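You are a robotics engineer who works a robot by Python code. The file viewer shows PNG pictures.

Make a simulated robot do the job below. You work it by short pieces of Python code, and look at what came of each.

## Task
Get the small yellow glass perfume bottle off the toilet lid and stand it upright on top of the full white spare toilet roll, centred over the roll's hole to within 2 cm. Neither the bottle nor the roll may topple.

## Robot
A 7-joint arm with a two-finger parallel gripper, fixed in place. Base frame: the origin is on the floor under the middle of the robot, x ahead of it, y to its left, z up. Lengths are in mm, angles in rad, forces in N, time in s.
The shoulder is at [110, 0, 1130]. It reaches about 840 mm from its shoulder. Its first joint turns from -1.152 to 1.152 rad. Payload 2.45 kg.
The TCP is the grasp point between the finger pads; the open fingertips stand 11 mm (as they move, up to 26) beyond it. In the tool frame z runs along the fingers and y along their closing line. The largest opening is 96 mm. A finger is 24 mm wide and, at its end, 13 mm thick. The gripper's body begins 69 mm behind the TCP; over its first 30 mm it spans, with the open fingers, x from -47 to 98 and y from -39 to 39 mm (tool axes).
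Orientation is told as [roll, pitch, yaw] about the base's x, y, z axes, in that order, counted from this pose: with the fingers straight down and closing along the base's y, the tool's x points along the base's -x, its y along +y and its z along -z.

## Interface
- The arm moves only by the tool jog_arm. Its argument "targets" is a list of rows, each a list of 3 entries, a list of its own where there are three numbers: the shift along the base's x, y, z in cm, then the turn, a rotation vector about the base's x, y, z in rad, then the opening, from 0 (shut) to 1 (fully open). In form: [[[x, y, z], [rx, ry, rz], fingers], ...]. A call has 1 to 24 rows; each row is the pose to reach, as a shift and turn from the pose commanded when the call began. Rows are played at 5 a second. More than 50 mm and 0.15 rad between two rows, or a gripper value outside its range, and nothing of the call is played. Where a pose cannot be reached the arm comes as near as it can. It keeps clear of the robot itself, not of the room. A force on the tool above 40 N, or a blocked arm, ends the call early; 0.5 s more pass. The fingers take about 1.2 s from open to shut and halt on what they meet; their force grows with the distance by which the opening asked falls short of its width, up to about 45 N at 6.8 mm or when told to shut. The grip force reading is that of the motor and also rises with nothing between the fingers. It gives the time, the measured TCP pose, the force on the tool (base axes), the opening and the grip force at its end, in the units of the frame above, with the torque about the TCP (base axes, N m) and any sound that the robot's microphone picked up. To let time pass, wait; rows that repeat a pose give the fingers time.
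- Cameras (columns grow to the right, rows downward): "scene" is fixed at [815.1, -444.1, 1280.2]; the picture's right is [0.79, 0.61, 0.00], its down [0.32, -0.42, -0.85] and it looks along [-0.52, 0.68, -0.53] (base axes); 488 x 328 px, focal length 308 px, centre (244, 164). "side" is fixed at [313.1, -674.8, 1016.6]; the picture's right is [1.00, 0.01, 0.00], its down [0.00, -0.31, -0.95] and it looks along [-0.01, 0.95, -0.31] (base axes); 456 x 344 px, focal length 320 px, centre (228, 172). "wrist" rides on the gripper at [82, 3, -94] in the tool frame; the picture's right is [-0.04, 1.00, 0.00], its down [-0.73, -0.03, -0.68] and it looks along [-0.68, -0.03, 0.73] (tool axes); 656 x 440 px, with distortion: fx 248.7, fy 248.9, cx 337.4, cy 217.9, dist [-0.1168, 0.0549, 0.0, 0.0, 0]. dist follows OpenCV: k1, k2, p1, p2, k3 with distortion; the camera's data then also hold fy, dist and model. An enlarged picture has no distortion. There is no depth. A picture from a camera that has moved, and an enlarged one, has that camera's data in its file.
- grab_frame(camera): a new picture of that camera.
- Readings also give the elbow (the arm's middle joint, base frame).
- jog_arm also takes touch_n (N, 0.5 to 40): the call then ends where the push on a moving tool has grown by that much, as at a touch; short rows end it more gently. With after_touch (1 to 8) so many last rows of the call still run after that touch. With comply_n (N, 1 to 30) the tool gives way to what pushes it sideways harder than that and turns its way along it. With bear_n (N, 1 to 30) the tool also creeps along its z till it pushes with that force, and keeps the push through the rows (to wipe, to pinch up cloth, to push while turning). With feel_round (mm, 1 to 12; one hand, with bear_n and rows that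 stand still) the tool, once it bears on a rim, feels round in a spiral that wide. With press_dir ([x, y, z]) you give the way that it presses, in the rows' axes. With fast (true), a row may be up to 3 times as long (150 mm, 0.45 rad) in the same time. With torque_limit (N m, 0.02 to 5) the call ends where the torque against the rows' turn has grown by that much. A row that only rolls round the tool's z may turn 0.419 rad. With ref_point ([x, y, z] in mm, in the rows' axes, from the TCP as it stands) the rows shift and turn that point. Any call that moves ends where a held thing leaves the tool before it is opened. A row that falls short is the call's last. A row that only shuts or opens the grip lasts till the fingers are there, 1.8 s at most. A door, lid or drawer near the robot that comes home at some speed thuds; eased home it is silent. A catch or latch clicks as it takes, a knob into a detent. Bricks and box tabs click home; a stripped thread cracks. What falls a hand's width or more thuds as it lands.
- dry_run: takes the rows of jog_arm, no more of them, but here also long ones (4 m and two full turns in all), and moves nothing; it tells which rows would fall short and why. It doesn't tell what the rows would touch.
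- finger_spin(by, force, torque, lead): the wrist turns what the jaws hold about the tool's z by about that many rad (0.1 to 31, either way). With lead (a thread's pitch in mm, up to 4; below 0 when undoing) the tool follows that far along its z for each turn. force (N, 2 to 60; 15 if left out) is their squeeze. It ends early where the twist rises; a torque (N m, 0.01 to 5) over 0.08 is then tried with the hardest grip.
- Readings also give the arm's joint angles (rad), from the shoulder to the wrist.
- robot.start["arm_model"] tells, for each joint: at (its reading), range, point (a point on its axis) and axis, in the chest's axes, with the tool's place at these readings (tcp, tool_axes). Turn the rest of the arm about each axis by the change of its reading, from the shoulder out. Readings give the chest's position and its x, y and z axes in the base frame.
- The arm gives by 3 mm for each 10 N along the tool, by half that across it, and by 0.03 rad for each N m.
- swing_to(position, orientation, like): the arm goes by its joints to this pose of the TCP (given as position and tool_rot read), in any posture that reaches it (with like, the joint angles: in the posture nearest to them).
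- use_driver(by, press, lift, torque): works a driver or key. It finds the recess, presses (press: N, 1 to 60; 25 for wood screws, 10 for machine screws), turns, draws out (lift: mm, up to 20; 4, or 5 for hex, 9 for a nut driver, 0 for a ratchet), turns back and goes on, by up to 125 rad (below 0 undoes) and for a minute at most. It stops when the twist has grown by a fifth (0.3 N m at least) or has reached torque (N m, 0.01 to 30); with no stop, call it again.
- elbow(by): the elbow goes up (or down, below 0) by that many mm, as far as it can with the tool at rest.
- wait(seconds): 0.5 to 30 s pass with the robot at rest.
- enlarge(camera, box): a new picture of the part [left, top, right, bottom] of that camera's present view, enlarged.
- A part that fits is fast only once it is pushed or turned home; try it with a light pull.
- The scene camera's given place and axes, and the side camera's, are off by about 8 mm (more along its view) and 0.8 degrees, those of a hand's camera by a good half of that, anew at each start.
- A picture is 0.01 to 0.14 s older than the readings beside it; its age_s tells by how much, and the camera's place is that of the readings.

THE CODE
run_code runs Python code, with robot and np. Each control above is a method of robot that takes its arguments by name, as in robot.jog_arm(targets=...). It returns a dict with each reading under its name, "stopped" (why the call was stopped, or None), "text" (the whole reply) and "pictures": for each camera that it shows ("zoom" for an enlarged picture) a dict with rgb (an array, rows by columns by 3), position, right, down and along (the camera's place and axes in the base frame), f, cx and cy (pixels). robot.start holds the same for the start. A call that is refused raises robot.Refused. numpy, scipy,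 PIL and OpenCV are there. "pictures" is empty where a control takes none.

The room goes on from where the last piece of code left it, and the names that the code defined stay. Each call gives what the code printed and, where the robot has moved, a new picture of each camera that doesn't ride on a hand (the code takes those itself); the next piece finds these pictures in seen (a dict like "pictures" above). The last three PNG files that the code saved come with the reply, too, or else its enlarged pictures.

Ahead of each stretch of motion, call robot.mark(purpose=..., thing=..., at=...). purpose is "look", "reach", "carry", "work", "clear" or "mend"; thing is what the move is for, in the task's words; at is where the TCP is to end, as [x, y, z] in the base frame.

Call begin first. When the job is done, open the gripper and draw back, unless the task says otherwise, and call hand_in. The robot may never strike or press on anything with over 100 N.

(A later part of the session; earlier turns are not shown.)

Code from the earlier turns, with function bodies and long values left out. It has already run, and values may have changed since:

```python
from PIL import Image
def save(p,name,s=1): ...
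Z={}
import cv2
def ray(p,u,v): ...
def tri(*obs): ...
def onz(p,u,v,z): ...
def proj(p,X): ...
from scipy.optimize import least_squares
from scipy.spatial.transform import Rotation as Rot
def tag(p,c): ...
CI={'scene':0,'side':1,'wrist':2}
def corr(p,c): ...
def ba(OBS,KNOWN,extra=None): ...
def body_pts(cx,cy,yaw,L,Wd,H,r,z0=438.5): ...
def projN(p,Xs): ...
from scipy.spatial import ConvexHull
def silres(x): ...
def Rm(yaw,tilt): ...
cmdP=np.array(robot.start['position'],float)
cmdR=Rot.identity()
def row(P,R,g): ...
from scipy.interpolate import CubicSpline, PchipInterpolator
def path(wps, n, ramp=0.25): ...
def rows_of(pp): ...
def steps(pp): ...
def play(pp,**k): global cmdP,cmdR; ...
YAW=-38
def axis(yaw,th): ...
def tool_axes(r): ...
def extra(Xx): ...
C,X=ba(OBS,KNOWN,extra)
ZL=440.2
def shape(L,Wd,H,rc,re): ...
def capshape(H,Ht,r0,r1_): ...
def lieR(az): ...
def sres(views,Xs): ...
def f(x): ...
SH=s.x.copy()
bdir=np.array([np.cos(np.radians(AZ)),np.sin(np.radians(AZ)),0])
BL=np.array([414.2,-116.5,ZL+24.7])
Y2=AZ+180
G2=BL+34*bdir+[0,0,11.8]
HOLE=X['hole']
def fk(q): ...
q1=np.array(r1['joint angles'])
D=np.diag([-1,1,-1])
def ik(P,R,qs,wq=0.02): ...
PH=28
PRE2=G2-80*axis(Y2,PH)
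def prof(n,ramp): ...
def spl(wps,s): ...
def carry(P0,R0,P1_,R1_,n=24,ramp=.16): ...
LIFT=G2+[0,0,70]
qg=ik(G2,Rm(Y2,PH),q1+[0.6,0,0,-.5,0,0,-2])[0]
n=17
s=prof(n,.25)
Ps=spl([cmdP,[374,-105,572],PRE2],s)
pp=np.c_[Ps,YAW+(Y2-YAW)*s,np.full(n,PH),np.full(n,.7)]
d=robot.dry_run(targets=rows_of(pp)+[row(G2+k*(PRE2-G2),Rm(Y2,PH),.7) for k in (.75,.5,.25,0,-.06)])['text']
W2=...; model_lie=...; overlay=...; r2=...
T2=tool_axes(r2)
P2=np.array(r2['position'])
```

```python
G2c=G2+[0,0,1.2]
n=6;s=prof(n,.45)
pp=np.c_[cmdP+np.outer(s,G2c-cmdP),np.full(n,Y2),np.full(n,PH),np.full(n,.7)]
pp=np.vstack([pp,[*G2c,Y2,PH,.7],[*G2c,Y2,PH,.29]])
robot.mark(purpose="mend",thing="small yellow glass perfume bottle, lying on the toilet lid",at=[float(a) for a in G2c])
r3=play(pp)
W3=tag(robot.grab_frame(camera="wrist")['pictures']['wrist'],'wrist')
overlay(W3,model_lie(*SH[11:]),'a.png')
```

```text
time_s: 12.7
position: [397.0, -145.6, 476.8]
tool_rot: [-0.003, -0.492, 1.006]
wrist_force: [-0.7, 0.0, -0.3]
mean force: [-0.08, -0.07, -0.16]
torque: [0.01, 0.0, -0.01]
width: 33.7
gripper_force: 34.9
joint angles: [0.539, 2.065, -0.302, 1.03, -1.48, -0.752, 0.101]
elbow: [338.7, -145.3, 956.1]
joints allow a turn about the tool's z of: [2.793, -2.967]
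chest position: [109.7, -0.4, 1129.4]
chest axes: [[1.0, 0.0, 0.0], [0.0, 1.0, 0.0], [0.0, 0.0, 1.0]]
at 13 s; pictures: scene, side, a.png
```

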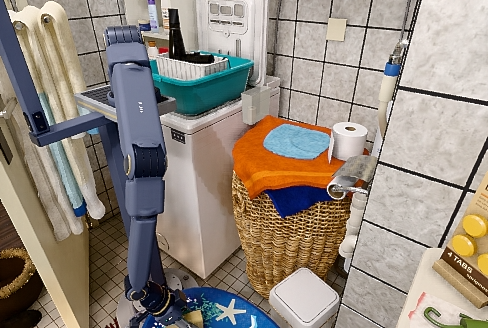

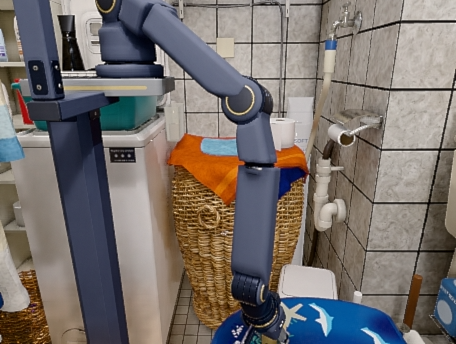

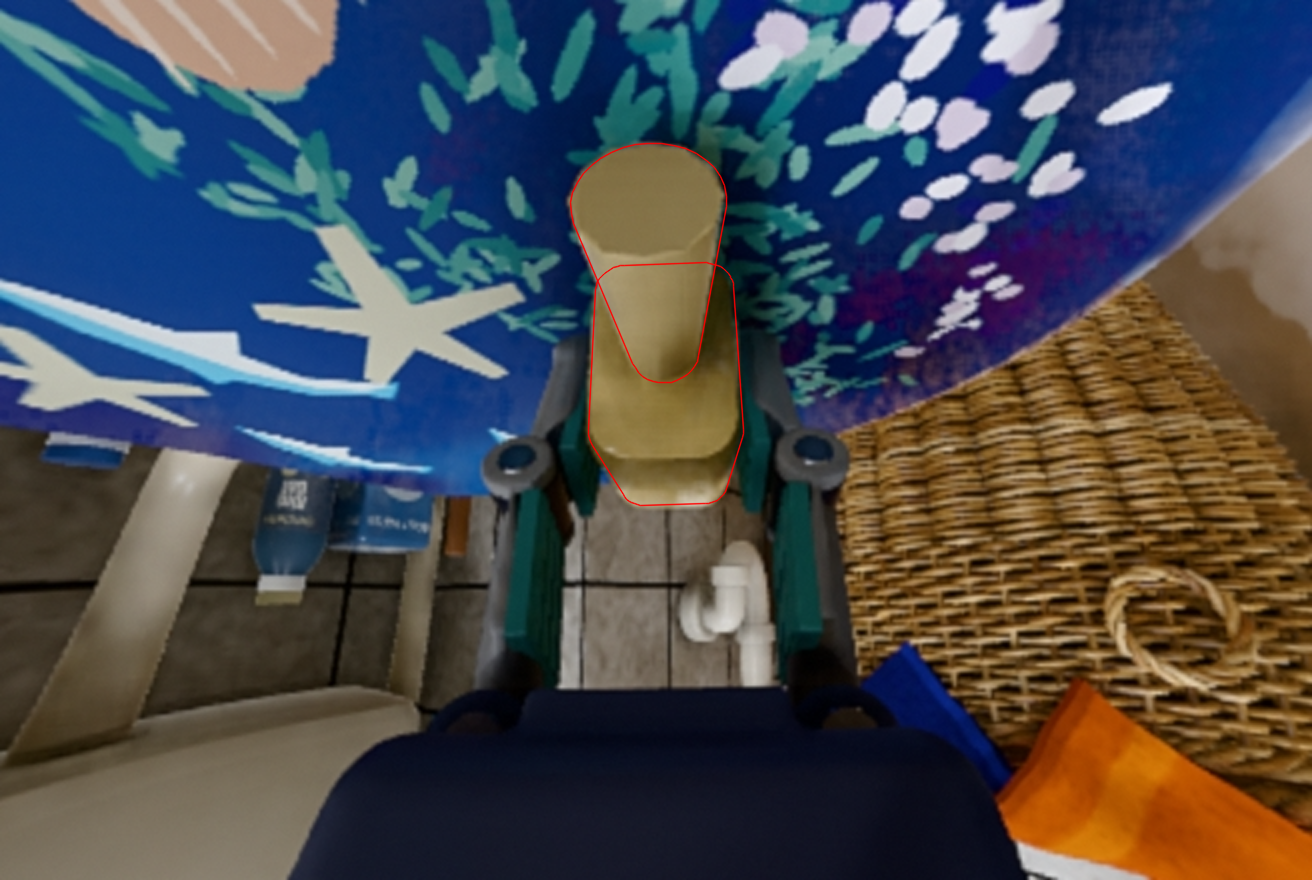

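```python
T3=tool_axes(r3);P3=np.array(r3['position'])
base_t=(BL-P3)@T3;up_t=bdir@T3;print(base_t.round(1),up_t.round(3))
base_t[1]=0
def long_rv(R1_,R0,ref):
    rv=(R1_*R0.inv()).as_rotvec()
    if rv@ref<0: a=np.linalg.norm(rv);rv=rv/a*(a-2*np.pi)
    return rv
R0=Rm(Y2,PH);plans={}
for py in (235,242,250,258):
    R1_=Rm(py,PH-90);Pplace=HOLE-(R1_.as_matrix()@D)@base_t;Ph=Pplace+[0,0,35]
    rv=long_rv(R1_,R0,np.array([-1,-1,2]));ang=np.linalg.norm(rv)
    LIFT=cmdP+[6,18,135];k1=0.42/ang
    s1=prof(7,.35);Pa=spl([cmdP,cmdP+[0,0,55],LIFT],s1);Ra=[Rot.from_rotvec(rv*k1*max(0,(k-.2)/.8))*R0 for k in s1]
    s2=prof(24,.2);Pb=spl([LIFT,[432,-10,730],[455,170,835],[470,390,900],Ph],s2);Rb=[Rot.from_rotvec(rv*(k1+(1-k1)*k))*R0 for k in s2]
    Pall=np.vstack([cmdP,Pa,Pb]);Rall=[R0]+Ra+Rb
    print(py,Pplace.round(1),round(ang,2),np.linalg.norm(np.diff(Pall,axis=0),axis=1).max().round(1),round(max((b*a.inv()).magnitude() for a,b in zip(Rall,Rall[1:])),3))
    q=np.array(r3['joint angles'])
    for i,(P_,R_) in enumerate(zip(Pall,Rall)):
        q,e1,e2=ik(P_,R_,q)
        if i%4==3: print('  ',P_.round(),q.round(2),e1,e2,'elbow',fk(q)[2][3].round(),'wrist',fk(q)[2][5].round())
    idx=[3,5,7]+list(range(10,29))+[31]
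    print(robot.dry_run(targets=[row(Pall[i],Rall[i],.29) for i in idx]+[row(Pplace-[0,0,5],R1_,.29)])['text'])
    plans[py]=(Pa,Ra,Pb,Rb,Pplace)
```

```text
[-24.2   1.1  26.4] [ 0.881 -0.002 -0.472]
235 [490.9 576.3 839.7] 3.11 39.6 0.131
   [ 396. -145.  533.] [ 0.52  1.86 -0.27  1.37 -1.35 -0.76 -0.22] 0.0 0.0 elbow [ 368. -157. 1013.] wrist [ 336. -227.  725.]
   [ 402. -127.  613.] [ 0.43  1.63 -0.29  1.75 -1.1  -0.88 -0.76] 0.0 0.0 elbow [ 397. -142. 1084.] wrist [ 324. -202.  801.]
   [419. -68. 677.] [ 0.24  1.47 -0.28  2.04 -0.85 -1.02 -1.16] 0.0 0.0 elbow [ 422.  -85. 1135.] wrist [ 324. -139.  858.]
   [442.  50. 772.] [-0.15  1.24 -0.22  2.36 -0.51 -1.21 -1.61] 0.0 0.0 elbow [ 421.   39. 1209.] wrist [321. -26. 935.]
   [456. 189. 844.] [-0.59  1.02 -0.15  2.42 -0.16 -1.18 -1.94] 0.0 0.0 elbow [ 353.  157. 1274.] wrist [319.  96. 983.]
   [466. 337. 894.] [-0.96  0.91 -0.19  2.2   0.04 -0.94 -2.3 ] 0.0 0.0 elbow [ 269.  220. 1305.] wrist [ 328.  219. 1012.]
   [480. 489. 893.] [-1.12  1.07 -0.22  1.73  0.05 -0.69 -2.71] 0.0 0.0 elbow [ 245.  262. 1262.] wrist [357. 345. 997.]
   [491. 576. 875.] [-1.12  1.24 -0.19  1.33 -0.01 -0.5  -2.93] 0.0 0.0 elbow [ 252.  280. 1207.] wrist [381. 420. 976.]
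every row is in reach
242 [492.1 575.5 839.7] 3.19 39.6 0.135
   [ 396. -145.  533.] [ 0.52  1.86 -0.27  1.36 -1.35 -0.77 -0.22] 0.0 0.0 elbow [ 367. -158. 1013.] wrist [ 336. -228.  724.]
   [ 402. -127.  613.] [ 0.45  1.63 -0.29  1.74 -1.12 -0.89 -0.75] 0.0 0.0 elbow [ 395. -146. 1083.] wrist [ 323. -205.  799.]
   [419. -68. 677.] [ 0.28  1.48 -0.27  2.03 -0.9  -1.03 -1.16] 0.0 0.0 elbow [ 419.  -96. 1133.] wrist [ 322. -145.  855.]
   [442.  50. 772.] [-0.08  1.25 -0.21  2.34 -0.59 -1.24 -1.65] 0.0 0.0 elbow [ 424.   20. 1204.] wrist [321. -36. 930.]
   [456. 189. 843.] [-0.5   1.05 -0.12  2.41 -0.27 -1.23 -1.99] 0.0 0.0 elbow [ 369.  137. 1267.] wrist [324.  81. 977.]
   [466. 337. 893.] [-0.86  0.92 -0.14  2.21 -0.11 -1.02 -2.33] 0.0 0.0 elbow [ 292.  205. 1302.] wrist [ 339.  203. 1006.]
   [481. 488. 893.] [-1.07  1.07 -0.23  1.73 -0.17 -0.75 -2.6 ] 0.0 0.0 elbow [ 256.  257. 1260.] wrist [374. 330. 995.]
   [492. 576. 875.] [-1.11  1.26 -0.26  1.32 -0.32 -0.55 -2.67] 0.0 0.0 elbow [ 257.  278. 1204.] wrist [402. 407. 976.]
every row is in reach
250 [493.7 574.8 839.7] 3.29 39.6 0.14
   [ 396. -145.  533.] [ 0.53  1.86 -0.27  1.36 -1.36 -0.77 -0.21] 0.0 0.0 elbow [ 367. -158. 1012.] wrist [ 335. -229.  724.]
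   [ 402. -127.  613.] [ 0.47  1.64 -0.28  1.73 -1.15 -0.9  -0.74] 0.0 0.0 elbow [ 392. -151. 1082.] wrist [ 322. -208.  797.]
   [419. -68. 677.] [ 0.31  1.48 -0.26  2.01 -0.95 -1.04 -1.17] 0.0 0.0 elbow [ 415. -107. 1131.] wrist [ 320. -151.  851.]
   [442.  50. 772.] [-0.01  1.27 -0.19  2.32 -0.68 -1.25 -1.69] 0.0 0.0 elbow [ 426.   -2. 1199.] wrist [322. -49. 923.]
   [456. 189. 843.] [-0.4   1.07 -0.1   2.39 -0.42 -1.28 -2.04] 0.0 0.0 elbow [ 384.  112. 1259.] wrist [330.  65. 969.]
   [466. 336. 893.] [-0.75  0.94 -0.1   2.2  -0.29 -1.08 -2.35] 0.0 0.0 elbow [ 315.  186. 1296.] wrist [ 353.  185. 1000.]
   [481. 488. 893.] [-0.96  1.08 -0.17  1.71 -0.39 -0.8  -2.58] 0.0 0.0 elbow [ 283.  241. 1258.] wrist [397. 315. 992.]
   [494. 575. 875.] [-1.01  1.26 -0.19  1.28 -0.61 -0.6  -2.58] 0.0 0.0 elbow [ 283.  263. 1202.] wrist [428. 395. 976.]
every row is in reach
258 [495.3 574.4 839.7] 3.39 39.6 0.145
   [ 396. -145.  533.] [ 0.53  1.86 -0.27  1.35 -1.36 -0.78 -0.21] 0.0 0.0 elbow [ 366. -159. 1012.] wrist [ 335. -230.  723.]
   [ 402. -127.  613.] [ 0.48  1.64 -0.28  1.71 -1.18 -0.9  -0.73] 0.0 0.0 elbow [ 389. -156. 1080.] wrist [ 321. -212.  795.]
   [419. -68. 677.] [ 0.35  1.49 -0.25  1.99 -1.   -1.05 -1.16] 0.0 0.0 elbow [ 411. -118. 1128.] wrist [ 319. -158.  847.]
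   [442.  50. 772.] [ 0.06  1.29 -0.18  2.29 -0.78 -1.26 -1.71] 0.0 0.0 elbow [ 426.  -25. 1194.] wrist [323. -61. 915.]
   [456. 188. 843.] [-0.3   1.1  -0.08  2.36 -0.57 -1.3  -2.09] 0.0 0.0 elbow [ 397.   86. 1251.] wrist [339.  49. 960.]
   [465. 336. 893.] [-0.64  0.97 -0.06  2.17 -0.47 -1.11 -2.37] 0.0 0.0 elbow [ 337.  165. 1290.] wrist [369. 169. 992.]
   [482. 488. 893.] [-0.86  1.09 -0.12  1.67 -0.62 -0.83 -2.54] 0.0 0.0 elbow [ 307.  224. 1254.] wrist [421. 304. 989.]
   [495. 574. 875.] [-0.93  1.28 -0.15  1.21 -0.89 -0.65 -2.46] 0.0 0.0 elbow [ 303.  251. 1194.] wrist [456. 387. 976.]
every row is in reach
at 13 s; pictures: scene, side
```

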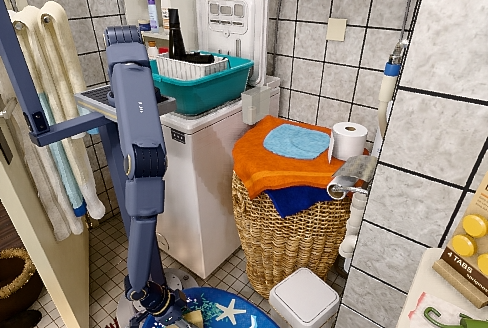

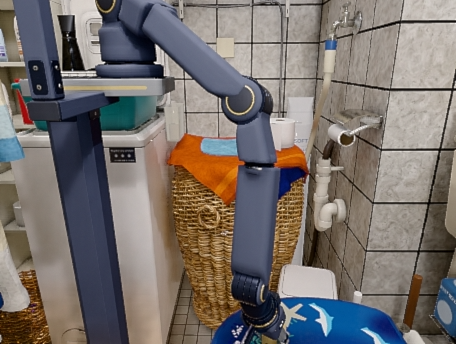

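```python
def playR(Ps,Rs,g,**k):
    global cmdP,cmdR
    gs=np.broadcast_to(g,len(Ps))
    r=robot.jog_arm(targets=[row(P_,R_,g_) for P_,R_,g_ in zip(Ps,Rs,gs)],**k)
    if not r['stopped']: cmdP=np.array(Ps[-1],float);cmdR=Rs[-1]
    print(r['text']);return r
PY=242;Pa,Ra,Pb,Rb,Pplace=plans[PY]
robot.mark(purpose="carry",thing="small yellow glass perfume bottle",at=[float(a) for a in Pplace])
r4=playR(Pa,Ra,.29)
W4=tag(robot.grab_frame(camera="wrist")['pictures']['wrist'],'wrist')
mt=[(m-P3)@T3 for m in model_lie(*SH[11:])]
def held(r): return [m@tool_axes(r).T+np.array(r['position']) for m in mt]
overlay(W4,held(r4),'a.png')
print(robot.dry_run(targets=[row(P_,R_,.29) for P_,R_ in zip(Pb,Rb)])['text'])
```

```text
time_s: 14.4
position: [403.0, -126.9, 612.2]
tool_rot: [-0.324, -0.436, 1.45]
wrist_force: [-0.2, -0.5, -0.3]
torque: [-0.02, 0.0, 0.0]
width: 33.7
gripper_force: 26.9
joint angles: [0.497, 1.623, -0.241, 1.73, -1.15, -0.836, -0.777]
elbow: [384.6, -160.8, 1087.4]
joints allow a turn about the tool's z of: [4.189, -2.793]
chest position: [109.7, -0.4, 1129.4]
chest axes: [[1.0, 0.0, 0.0], [0.0, 1.0, 0.0], [0.0, 0.0, 1.0]]
every row is in reach
at 14 s; pictures: scene, side, a.png
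```

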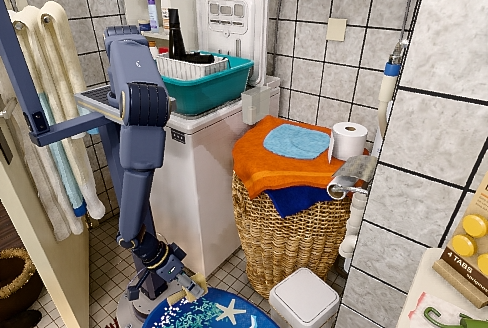

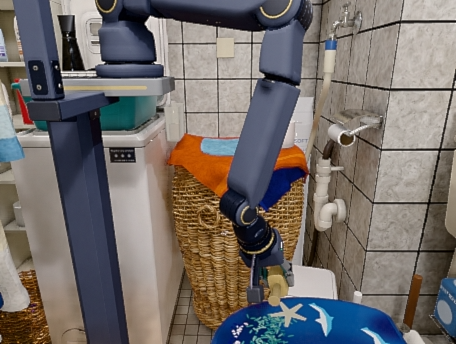

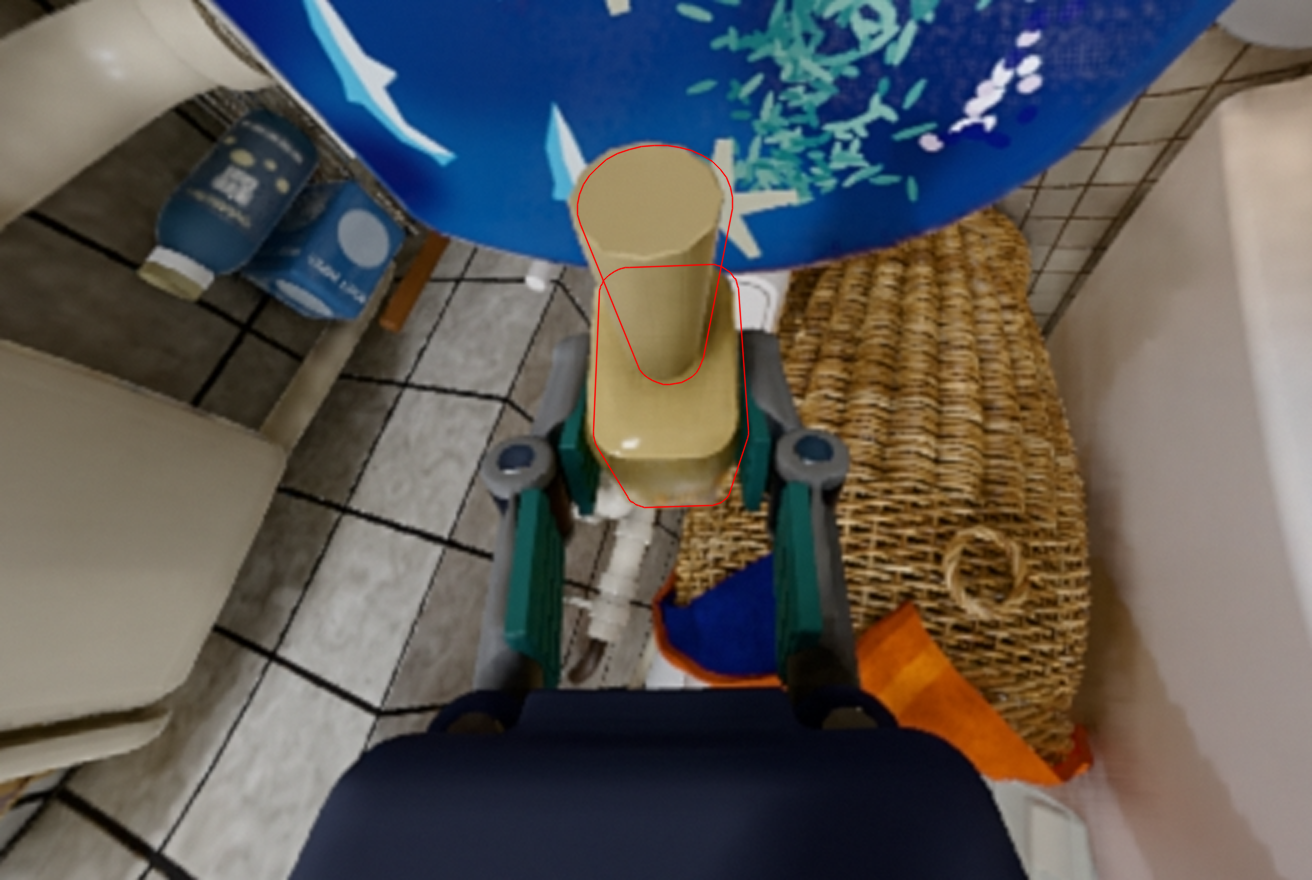

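```python
robot.mark(purpose="carry",thing="small yellow glass perfume bottle",at=[float(a) for a in Pplace])
r5=playR(Pb,Rb,.29)
W5=tag(robot.grab_frame(camera="wrist")['pictures']['wrist'],'wrist')
def circ(c,r): a=np.linspace(0,2*np.pi,48,endpoint=False);return np.c_[r*np.cos(a),r*np.sin(a),0*a]+c
Z['h_s']=tag(robot.enlarge(camera="scene",box=[305,88,395,148])['pictures']['zoom'],'scene')
Z['h_d']=tag(robot.enlarge(camera="side",box=[240,76,320,136])['pictures']['zoom'],'side')
sets=held(r5)+[circ(HOLE,19),circ(HOLE,60)]
overlay(W5,sets,'a.png');overlay(Z['h_s'],sets,'b.png');overlay(Z['h_d'],sets,'c.png')
T5=tool_axes(r5);P5=np.array(r5['position']);print(P5+T5@base_t,T5@up_t,HOLE)
```

```text
time_s: 19.7
position: [491.7, 574.2, 872.7]
tool_rot: [-0.001, 1.083, -2.063]
wrist_force: [-0.7, 0.1, -0.9]
torque: [-0.02, -0.01, -0.04]
width: 33.7
gripper_force: 26.9
joint angles: [-1.026, 1.246, -0.127, 1.318, -0.279, -0.532, -2.834]
elbow: [273.0, 266.9, 1208.1]
joints allow a turn about the tool's z of: [6.283, -0.349]
chest position: [109.7, -0.4, 1129.4]
chest axes: [[1.0, 0.0, 0.0], [0.0, 1.0, 0.0], [0.0, 0.0, 1.0]]
[497.36596843 584.82241999 838.96496169] [-0.00374761 -0.00275726  0.99998918] [497.76727985 586.10381431 805.92352177]
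at 20 s; pictures: scene, side, a.png, b.png, c.png
```

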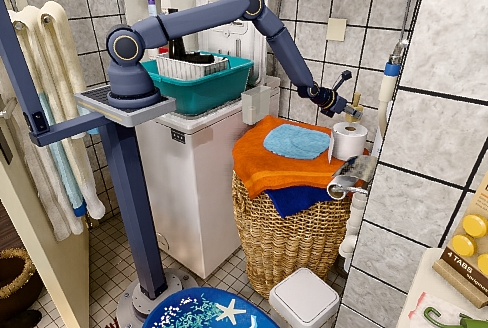

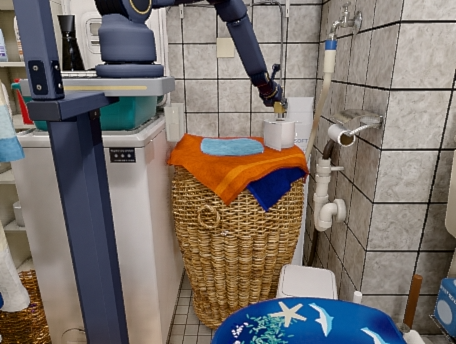

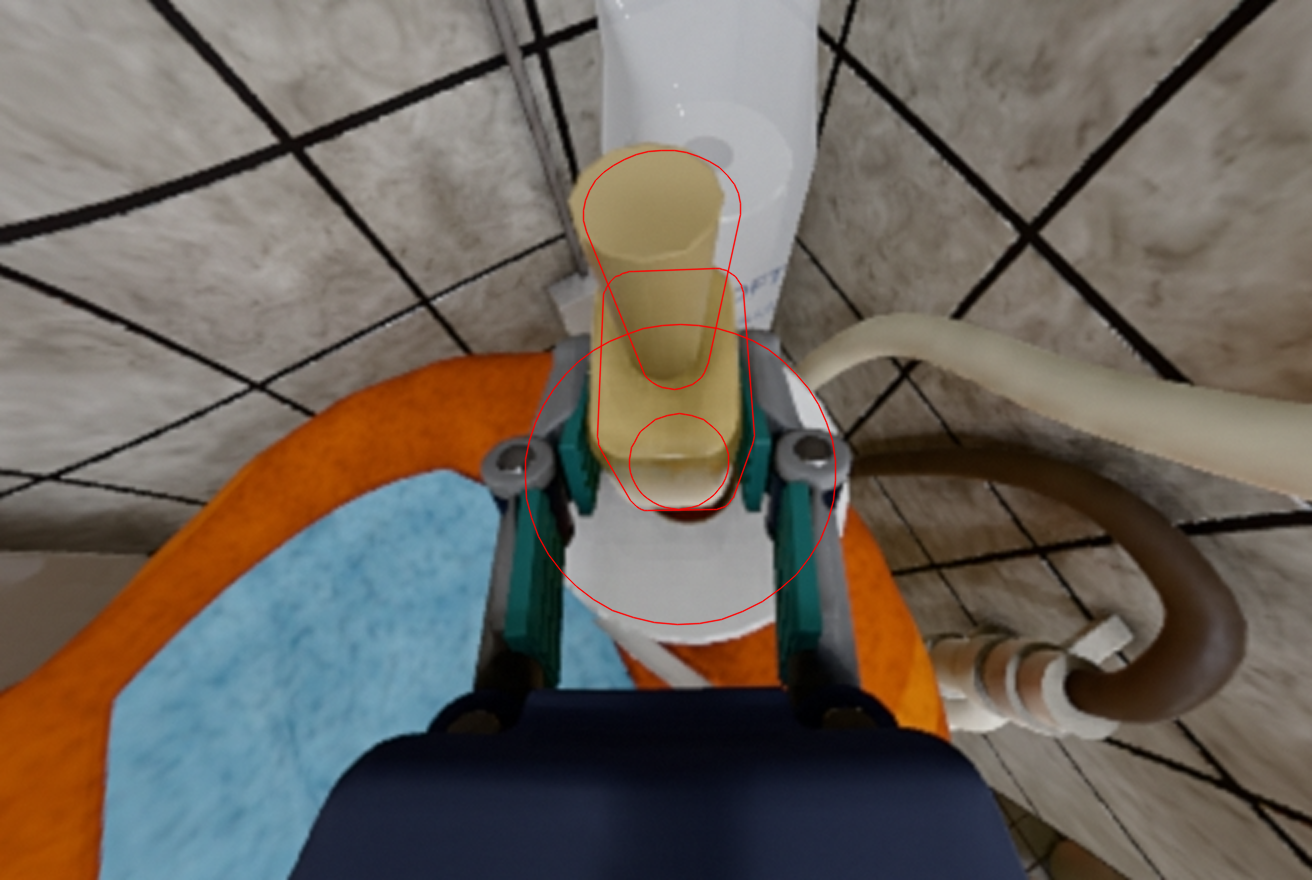

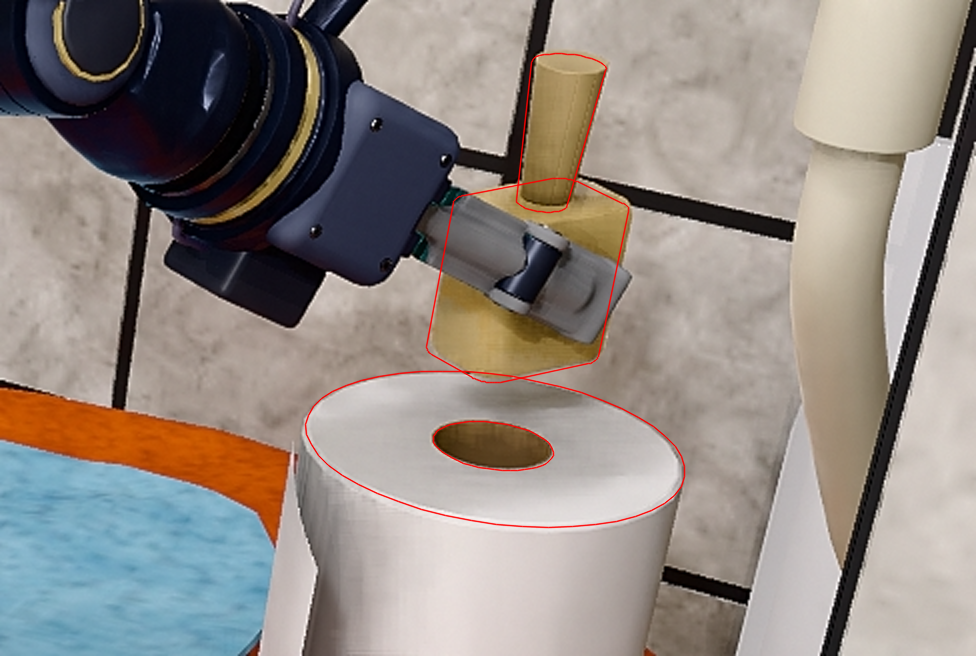

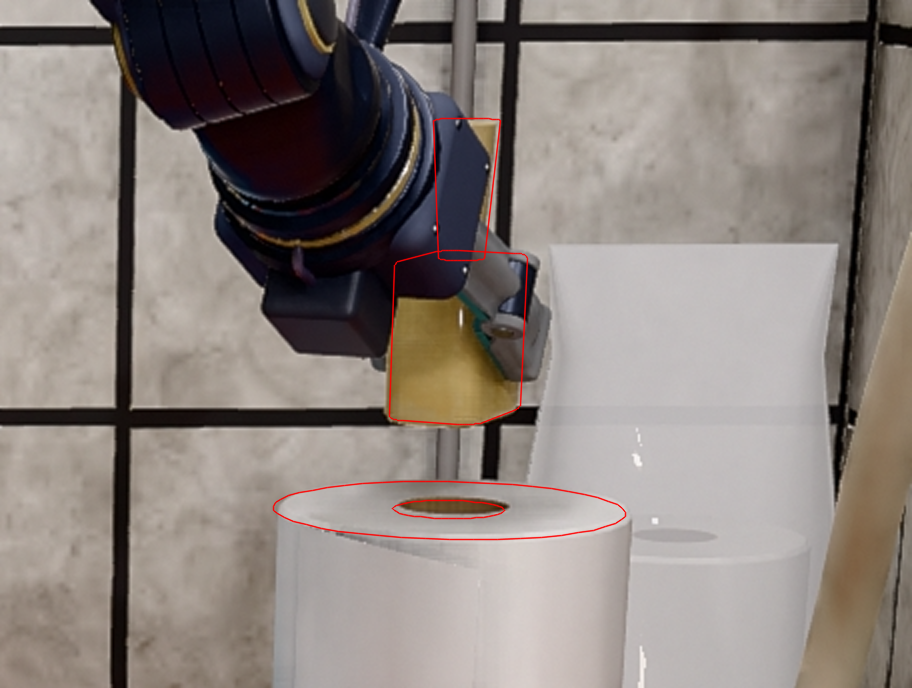

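```python
Z['h_w']=tag(robot.enlarge(camera="wrist",box=[225,170,450,335])['pictures']['zoom'],'wrist')
Z['h_s2']=tag(robot.enlarge(camera="scene",box=[322,90,382,140])['pictures']['zoom'],'scene')
Z['h_d2']=tag(robot.enlarge(camera="side",box=[255,92,305,130])['pictures']['zoom'],'side')
save(Z['h_w'],'a.png',2);save(Z['h_s2'],'b.png',2);save(Z['h_d2'],'c.png',2)
```

```text
at 20 s; pictures: a.png, b.png, c.png
```

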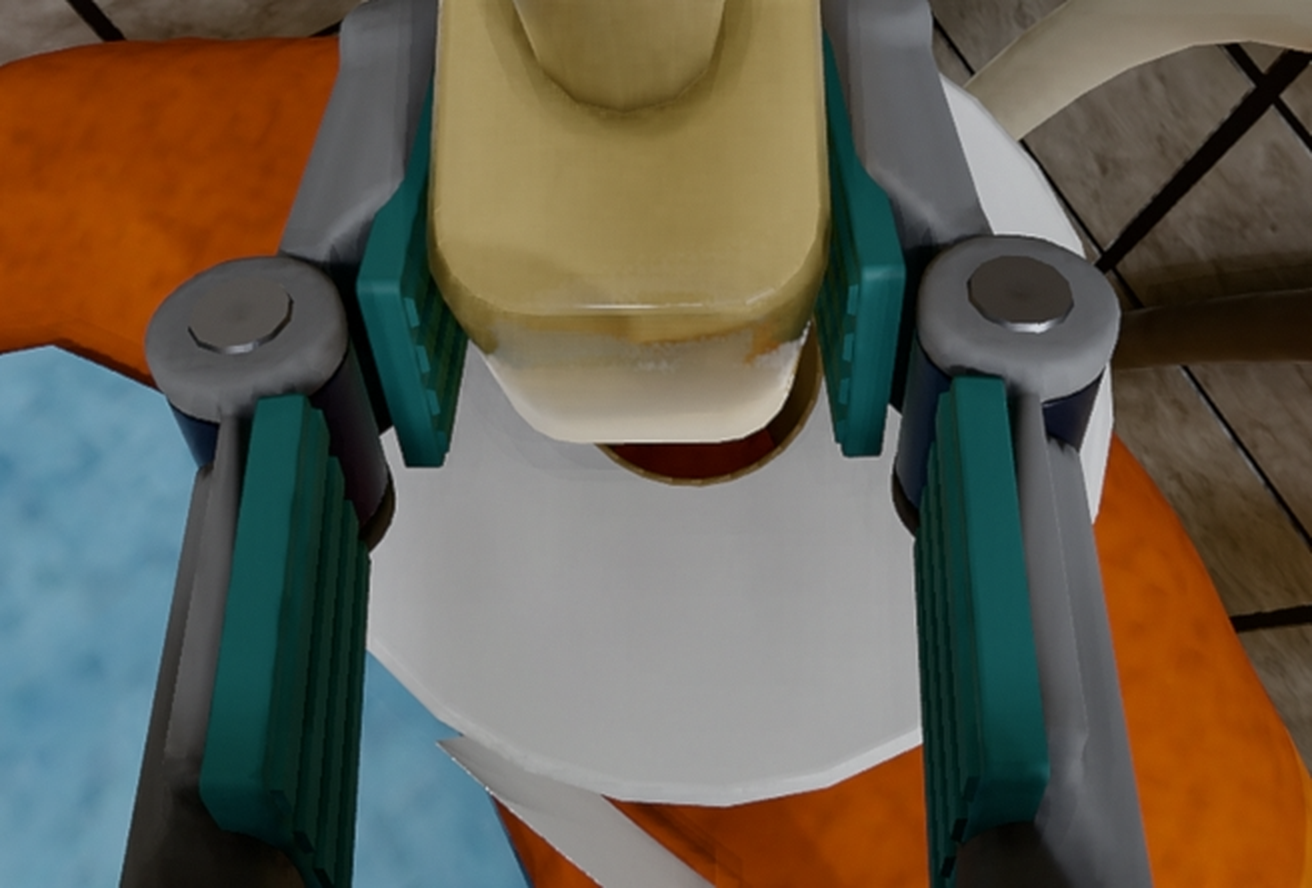

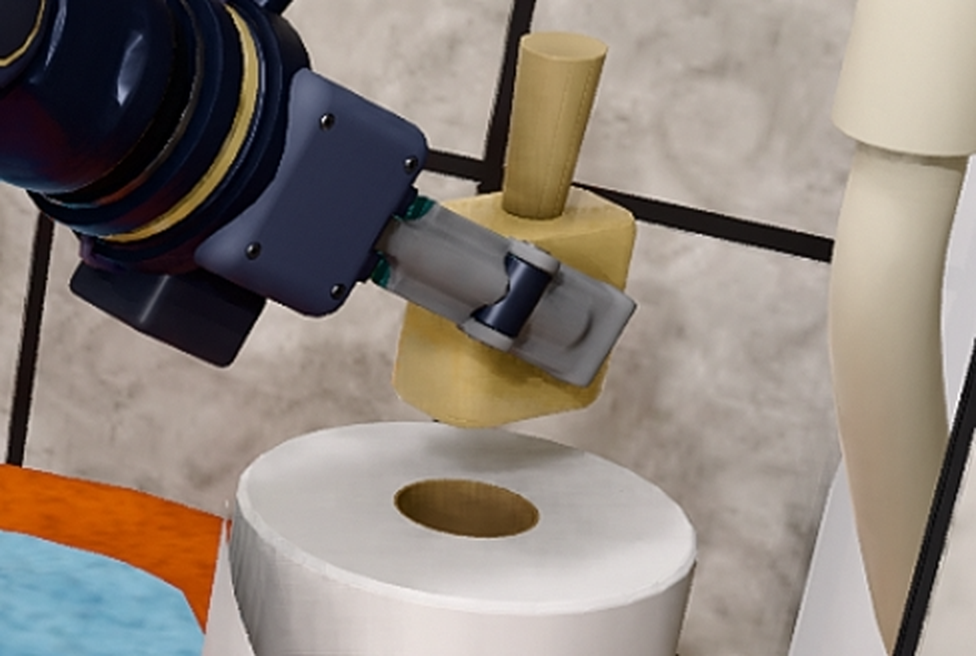

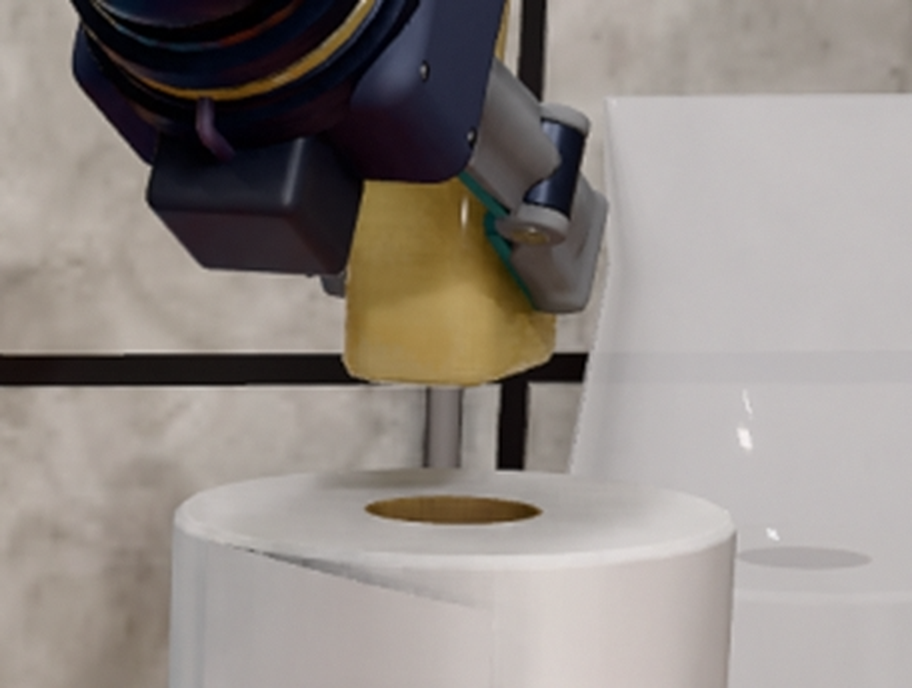

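```python
hw,hs,hd=[corr(Z[k],C) for k in('h_w','h_s2','h_d2')];w5=corr(W5,C)
a2=lambda l:np.array(l,float)/2
bodyv=[(hw,a2([(438,10),(428,220),(432,270),(470,340),(520,415),(560,440),(650,442),(735,439),(778,415),(808,330),(828,250),(828,150),(822,20)])),
 (hs,a2([(445,200),(490,193),(580,187),(615,203),(636,222),(628,280),(604,380),(592,402),(540,414),(485,427),(445,422),(395,392),(398,340),(406,305)])),
 (hd,a2([(344,365),(346,310),(365,382),(420,385),(475,385),(520,371),(552,355),(555,320)]))]
capv=[(hs,a2([(521,40),(560,31),(600,41),(607,52),(590,120),(510,130),(504,210),(535,219)])),(w5,a2([(570,200),(590,162),(650,143),(700,155),(724,195),(716,260)]))]
holev=[(hw,a2([(598,446),(640,473),(695,485),(750,472),(790,443),(815,405),(823,375)])),
 (hs,a2([(393,500),(410,484),(455,478),(510,488),(540,513),(525,532),(480,538),(425,526)])),
 (hd,a2([(364,510),(400,498),(455,495),(510,499),(544,511),(510,521),(455,525),(400,521)]))]
rimv=[(hw,a2([(372,652),(440,718),(620,799),(725,806),(825,785),(915,747),(1100,510),(1113,420),(1080,240),(1025,148),(950,80)])),(hs,a2([(236,490),(696,548)])),(hd,a2([(174,520),(736,525)]))]
Hb=held(r5)
def f2(x):
    db=x[:3];h=x[3:6];rh,rr=x[6:8];cam=x[8:17].reshape(3,3);rot=x[17:20];r=[]
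    Rr=Rot.from_rotvec(rot).as_matrix();c0=P5+T5@base_t
    def mv(views):
        out=[]
        for p,pts in views:
            q=dict(p);q['position']=p['position']+cam[CI[p['cam']]];out.append((q,pts))
        return out
    r+=sres(mv(bodyv),(Hb[0]-c0)@Rr.T+c0+db)+sres(mv(capv),(Hb[1]-c0)@Rr.T+c0+db)
    r+=sres(mv(holev),circ(h,rh))+list(np.array(sres(mv(rimv),circ(h-[0,0,2],rr)))*.6)
    return np.r_[np.array(r)/.5,db/1.0,cam.ravel()/3,rot/.01]
s=least_squares(f2,np.r_[0,0,0,HOLE,19,60,np.zeros(12)],x_scale='jac')
base_now=P5+T5@base_t+s.x[:3];off=s.x[3:6]-base_now
print(s.x.round(3));print('base',base_now.round(1),'offset',off.round(1),'up',Rot.from_rotvec(s.x[17:]).apply(T5@up_t).round(3));print((f2(s.x)*.5).round(1))
```

```text
[ -0.114   0.16    0.113 499.416 576.456 809.683  18.938  59.864  -1.231   0.726  -1.659   0.816  -0.438   1.173   1.441  -1.724  -0.533   0.001   0.003
  -0.005]
base [497.3 585.  839.1] offset [  2.2  -8.5 -29.4] up [-0.001 -0.003  1.   ]
[-0.  -0.1 -0.2  0.2  0.1  0.1  0.4  0.2 -0.  -0.  -0.4  0.1  0.2 -0.  -0.4  0.1  0.3 -0.3  1.   0.3 -0.6 -0.4  0.   0.1 -0.1  0.5  0.1  0.   0.   0.7  0.5
  0.  -0.  -0.1  0.2 -0.4 -0.3 -0.5 -0.5  0.2 -0.1 -0.6 -0.8 -0.2  0.3 -0.1  0.1 -0.3  0.1 -0.1 -0.3 -0.1 -0.1 -0.1 -0.1 -0.1  0.4 -0.4 -0.2  0.2  0.   0.2
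  0.4  0.2  0.2  0.   0.3  0.3  0.4 -0.4 -0.  -0.  -0.   0.   0.   0.1 -0.1  0.1  0.2 -0.   0.   0.1 -0.2  0.3 -0.6  0.1 -0.  -0.1  0.1  0.1 -0.2  0.1 -0.3
  0.1 -0.1  0.2  0.2 -0.3 -0.1  0.   0.1 -0.2]
at 20 s; pictures: none, as the robot has not moved
```

```python
dz=[-2,-6,-11,-16,-20,-23,-25,-26.3,-27.4,-28.4,-29.4,-30.4,-31.4,-32.4,-33.4,-34.4]
kx=[.15,.42,.72,.92,1]+[1]*11
Pst=cmdP.copy()
Ps=[Pst+[off[0]*k,off[1]*k,z] for k,z in zip(kx,dz)]
robot.mark(purpose="carry",thing="small yellow glass perfume bottle",at=[float(a) for a in P5+off])
r6=playR(Ps,[cmdR]*len(Ps),.29,touch_n=2.0)
W6=tag(robot.grab_frame(camera="wrist")['pictures']['wrist'],'wrist')
Z['p_s']=tag(robot.enlarge(camera="scene",box=[322,95,382,145])['pictures']['zoom'],'scene')
Z['p_d']=tag(robot.enlarge(camera="side",box=[255,95,305,133])['pictures']['zoom'],'side')
save(W6,'a.png',2);save(Z['p_s'],'b.png',2);save(Z['p_d'],'c.png',2)
print(np.array(r6['position'])-P5)
```

```text
time_s: 23.0
position: [494.3, 568.2, 844.8]
tool_rot: [-0.002, 1.084, -2.061]
wrist_force: [-0.5, -1.1, 0.3]
torque: [-0.02, 0.01, 0.01]
width: 33.7
gripper_force: 27.1
joint angles: [-1.021, 1.316, -0.141, 1.292, -0.274, -0.576, -2.833]
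elbow: [281.6, 268.4, 1186.2]
joints allow a turn about the tool's z of: [6.283, -0.349]
chest position: [109.7, -0.4, 1129.4]
chest axes: [[1.0, 0.0, 0.0], [0.0, 1.0, 0.0], [0.0, 0.0, 1.0]]
stopped in row 14: the force on the tool changed by as much as was asked; the commanded pose now lies on the row's line, as far along as the tool got
[  2.6  -6.  -27.9]
at 23 s; pictures: scene, side, a.png, b.png, c.png
```

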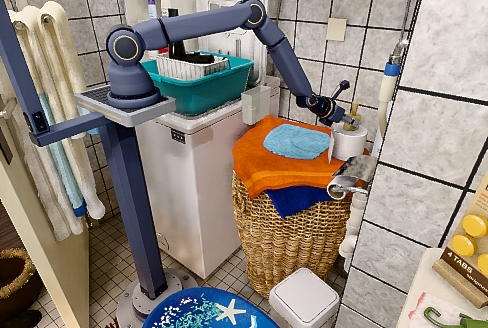

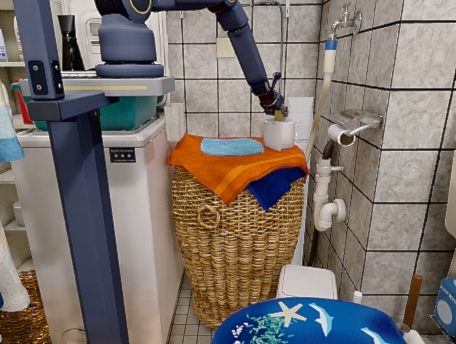

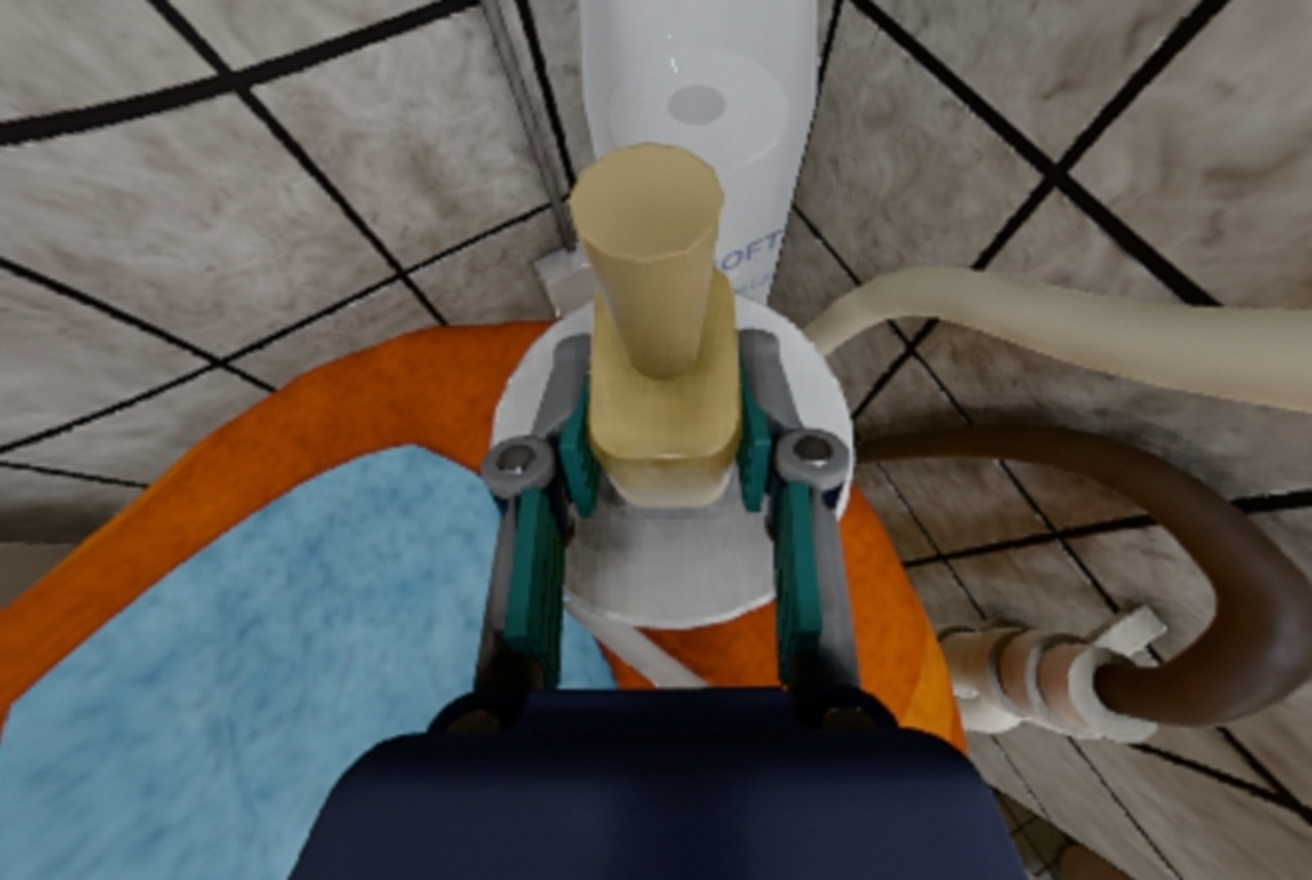

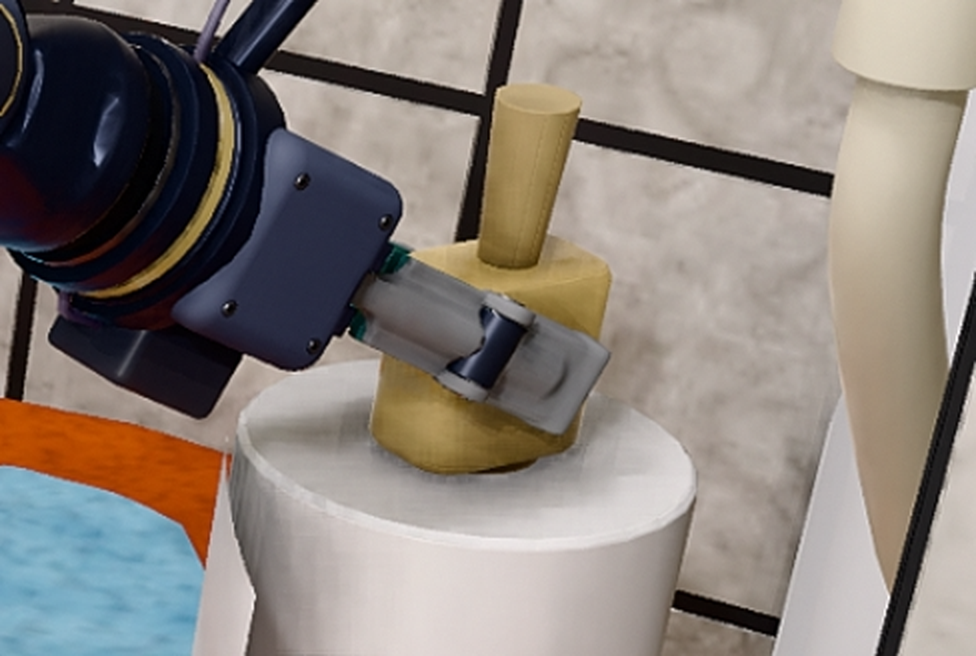

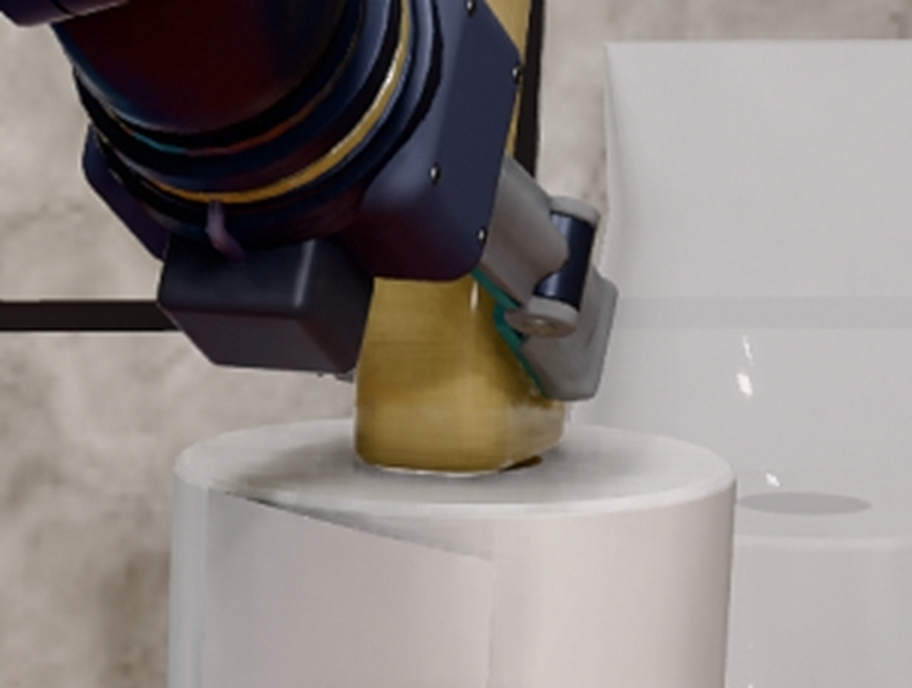

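```python
P6=np.array(r6['position']);back=-tool_axes(r6)[:,2]
Pend=P6+back*135+[0,0,25]
robot.mark(purpose="clear",thing="small yellow glass perfume bottle",at=[float(a) for a in Pend])
r7=robot.jog_arm(targets=[[[0,0,0],[0,0,0],.8]]);print(r7['text'])
W7=tag(robot.grab_frame(camera="wrist")['pictures']['wrist'],'wrist')
Z['q_s']=tag(robot.enlarge(camera="scene",box=[322,95,382,145])['pictures']['zoom'],'scene')
save(W7,'a.png',2);save(Z['q_s'],'b.png',2)
```

```text
time_s: 24.2
position: [494.2, 568.1, 844.8]
tool_rot: [-0.002, 1.084, -2.061]
wrist_force: [0.6, 0.5, -0.5]
mean force: [0.09, 0.29, 0.22]
torque: [0.01, -0.03, 0.0]
width: 77.1
gripper_force: 0.0
joint angles: [-1.021, 1.314, -0.141, 1.292, -0.274, -0.576, -2.833]
elbow: [281.6, 268.4, 1186.2]
joints allow a turn about the tool's z of: [6.283, -0.349]
chest position: [109.7, -0.4, 1129.4]
chest axes: [[1.0, 0.0, 0.0], [0.0, 1.0, 0.0], [0.0, 0.0, 1.0]]
at 24 s; pictures: scene, side, a.png, b.png
```

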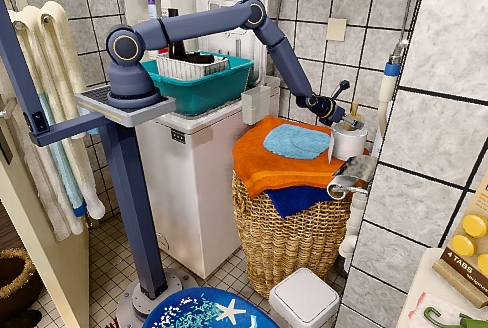

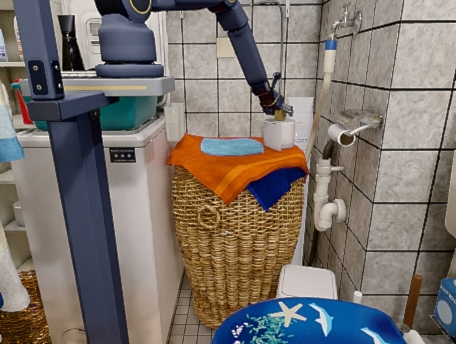

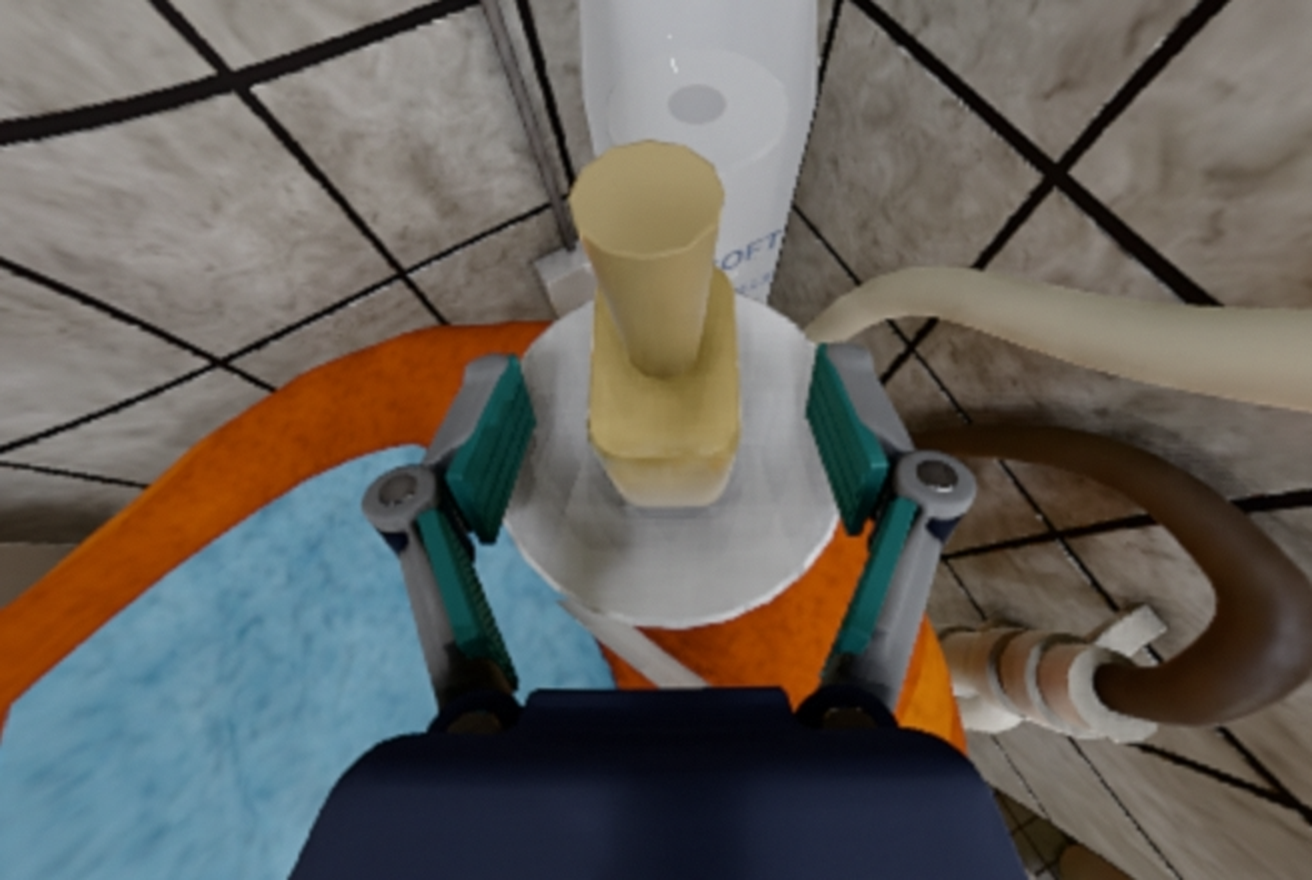

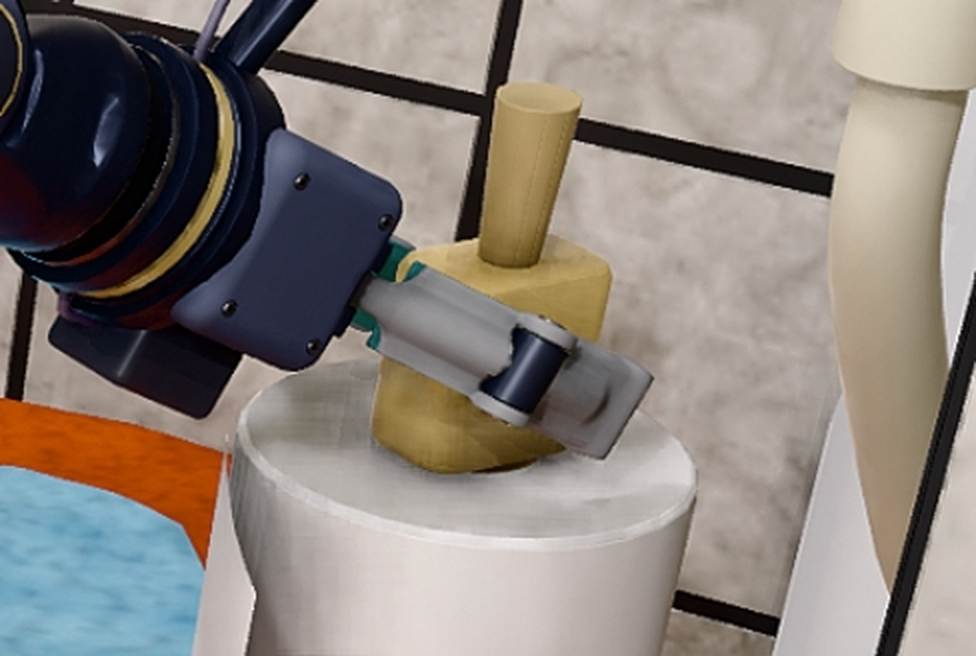

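```python
s=prof(9,.4);dv=(Pend-P6)/10
rows=[[[float(a) for a in dv*k],[0,0,0],.8] for k in s]
d=robot.dry_run(targets=rows)['text'];print(d)
if d.startswith('every'):
    robot.mark(purpose="clear",thing="small yellow glass perfume bottle",at=[float(a) for a in Pend])
    r8=robot.jog_arm(targets=rows);print(r8['text'])
    Z['f_w']=tag(robot.enlarge(camera="wrist",box=[230,90,440,260])['pictures']['zoom'],'wrist')
    Z['f_s']=tag(robot.enlarge(camera="scene",box=[322,95,382,145])['pictures']['zoom'],'scene')
    Z['f_d']=tag(robot.enlarge(camera="side",box=[250,88,310,133])['pictures']['zoom'],'side')
    save(Z['f_w'],'a.png',2);save(Z['f_s'],'b.png',2);save(Z['f_d'],'c.png',2)
```

```text
every row is in reach
time_s: 26.3
position: [438.5, 461.5, 932.4]
tool_rot: [-0.002, 1.084, -2.061]
wrist_force: [0.3, 0.7, 0.0]
torque: [0.01, 0.02, 0.0]
width: 77.1
gripper_force: 0.1
joint angles: [-0.998, 0.894, -0.133, 1.97, -0.264, -0.831, -2.946]
elbow: [256.6, 223.8, 1308.6]
joints allow a turn about the tool's z of: [6.283, -0.175]
chest position: [109.7, -0.4, 1129.4]
chest axes: [[1.0, 0.0, 0.0], [0.0, 1.0, 0.0], [0.0, 0.0, 1.0]]
at 26 s; pictures: scene, side, a.png, b.png, c.png
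```

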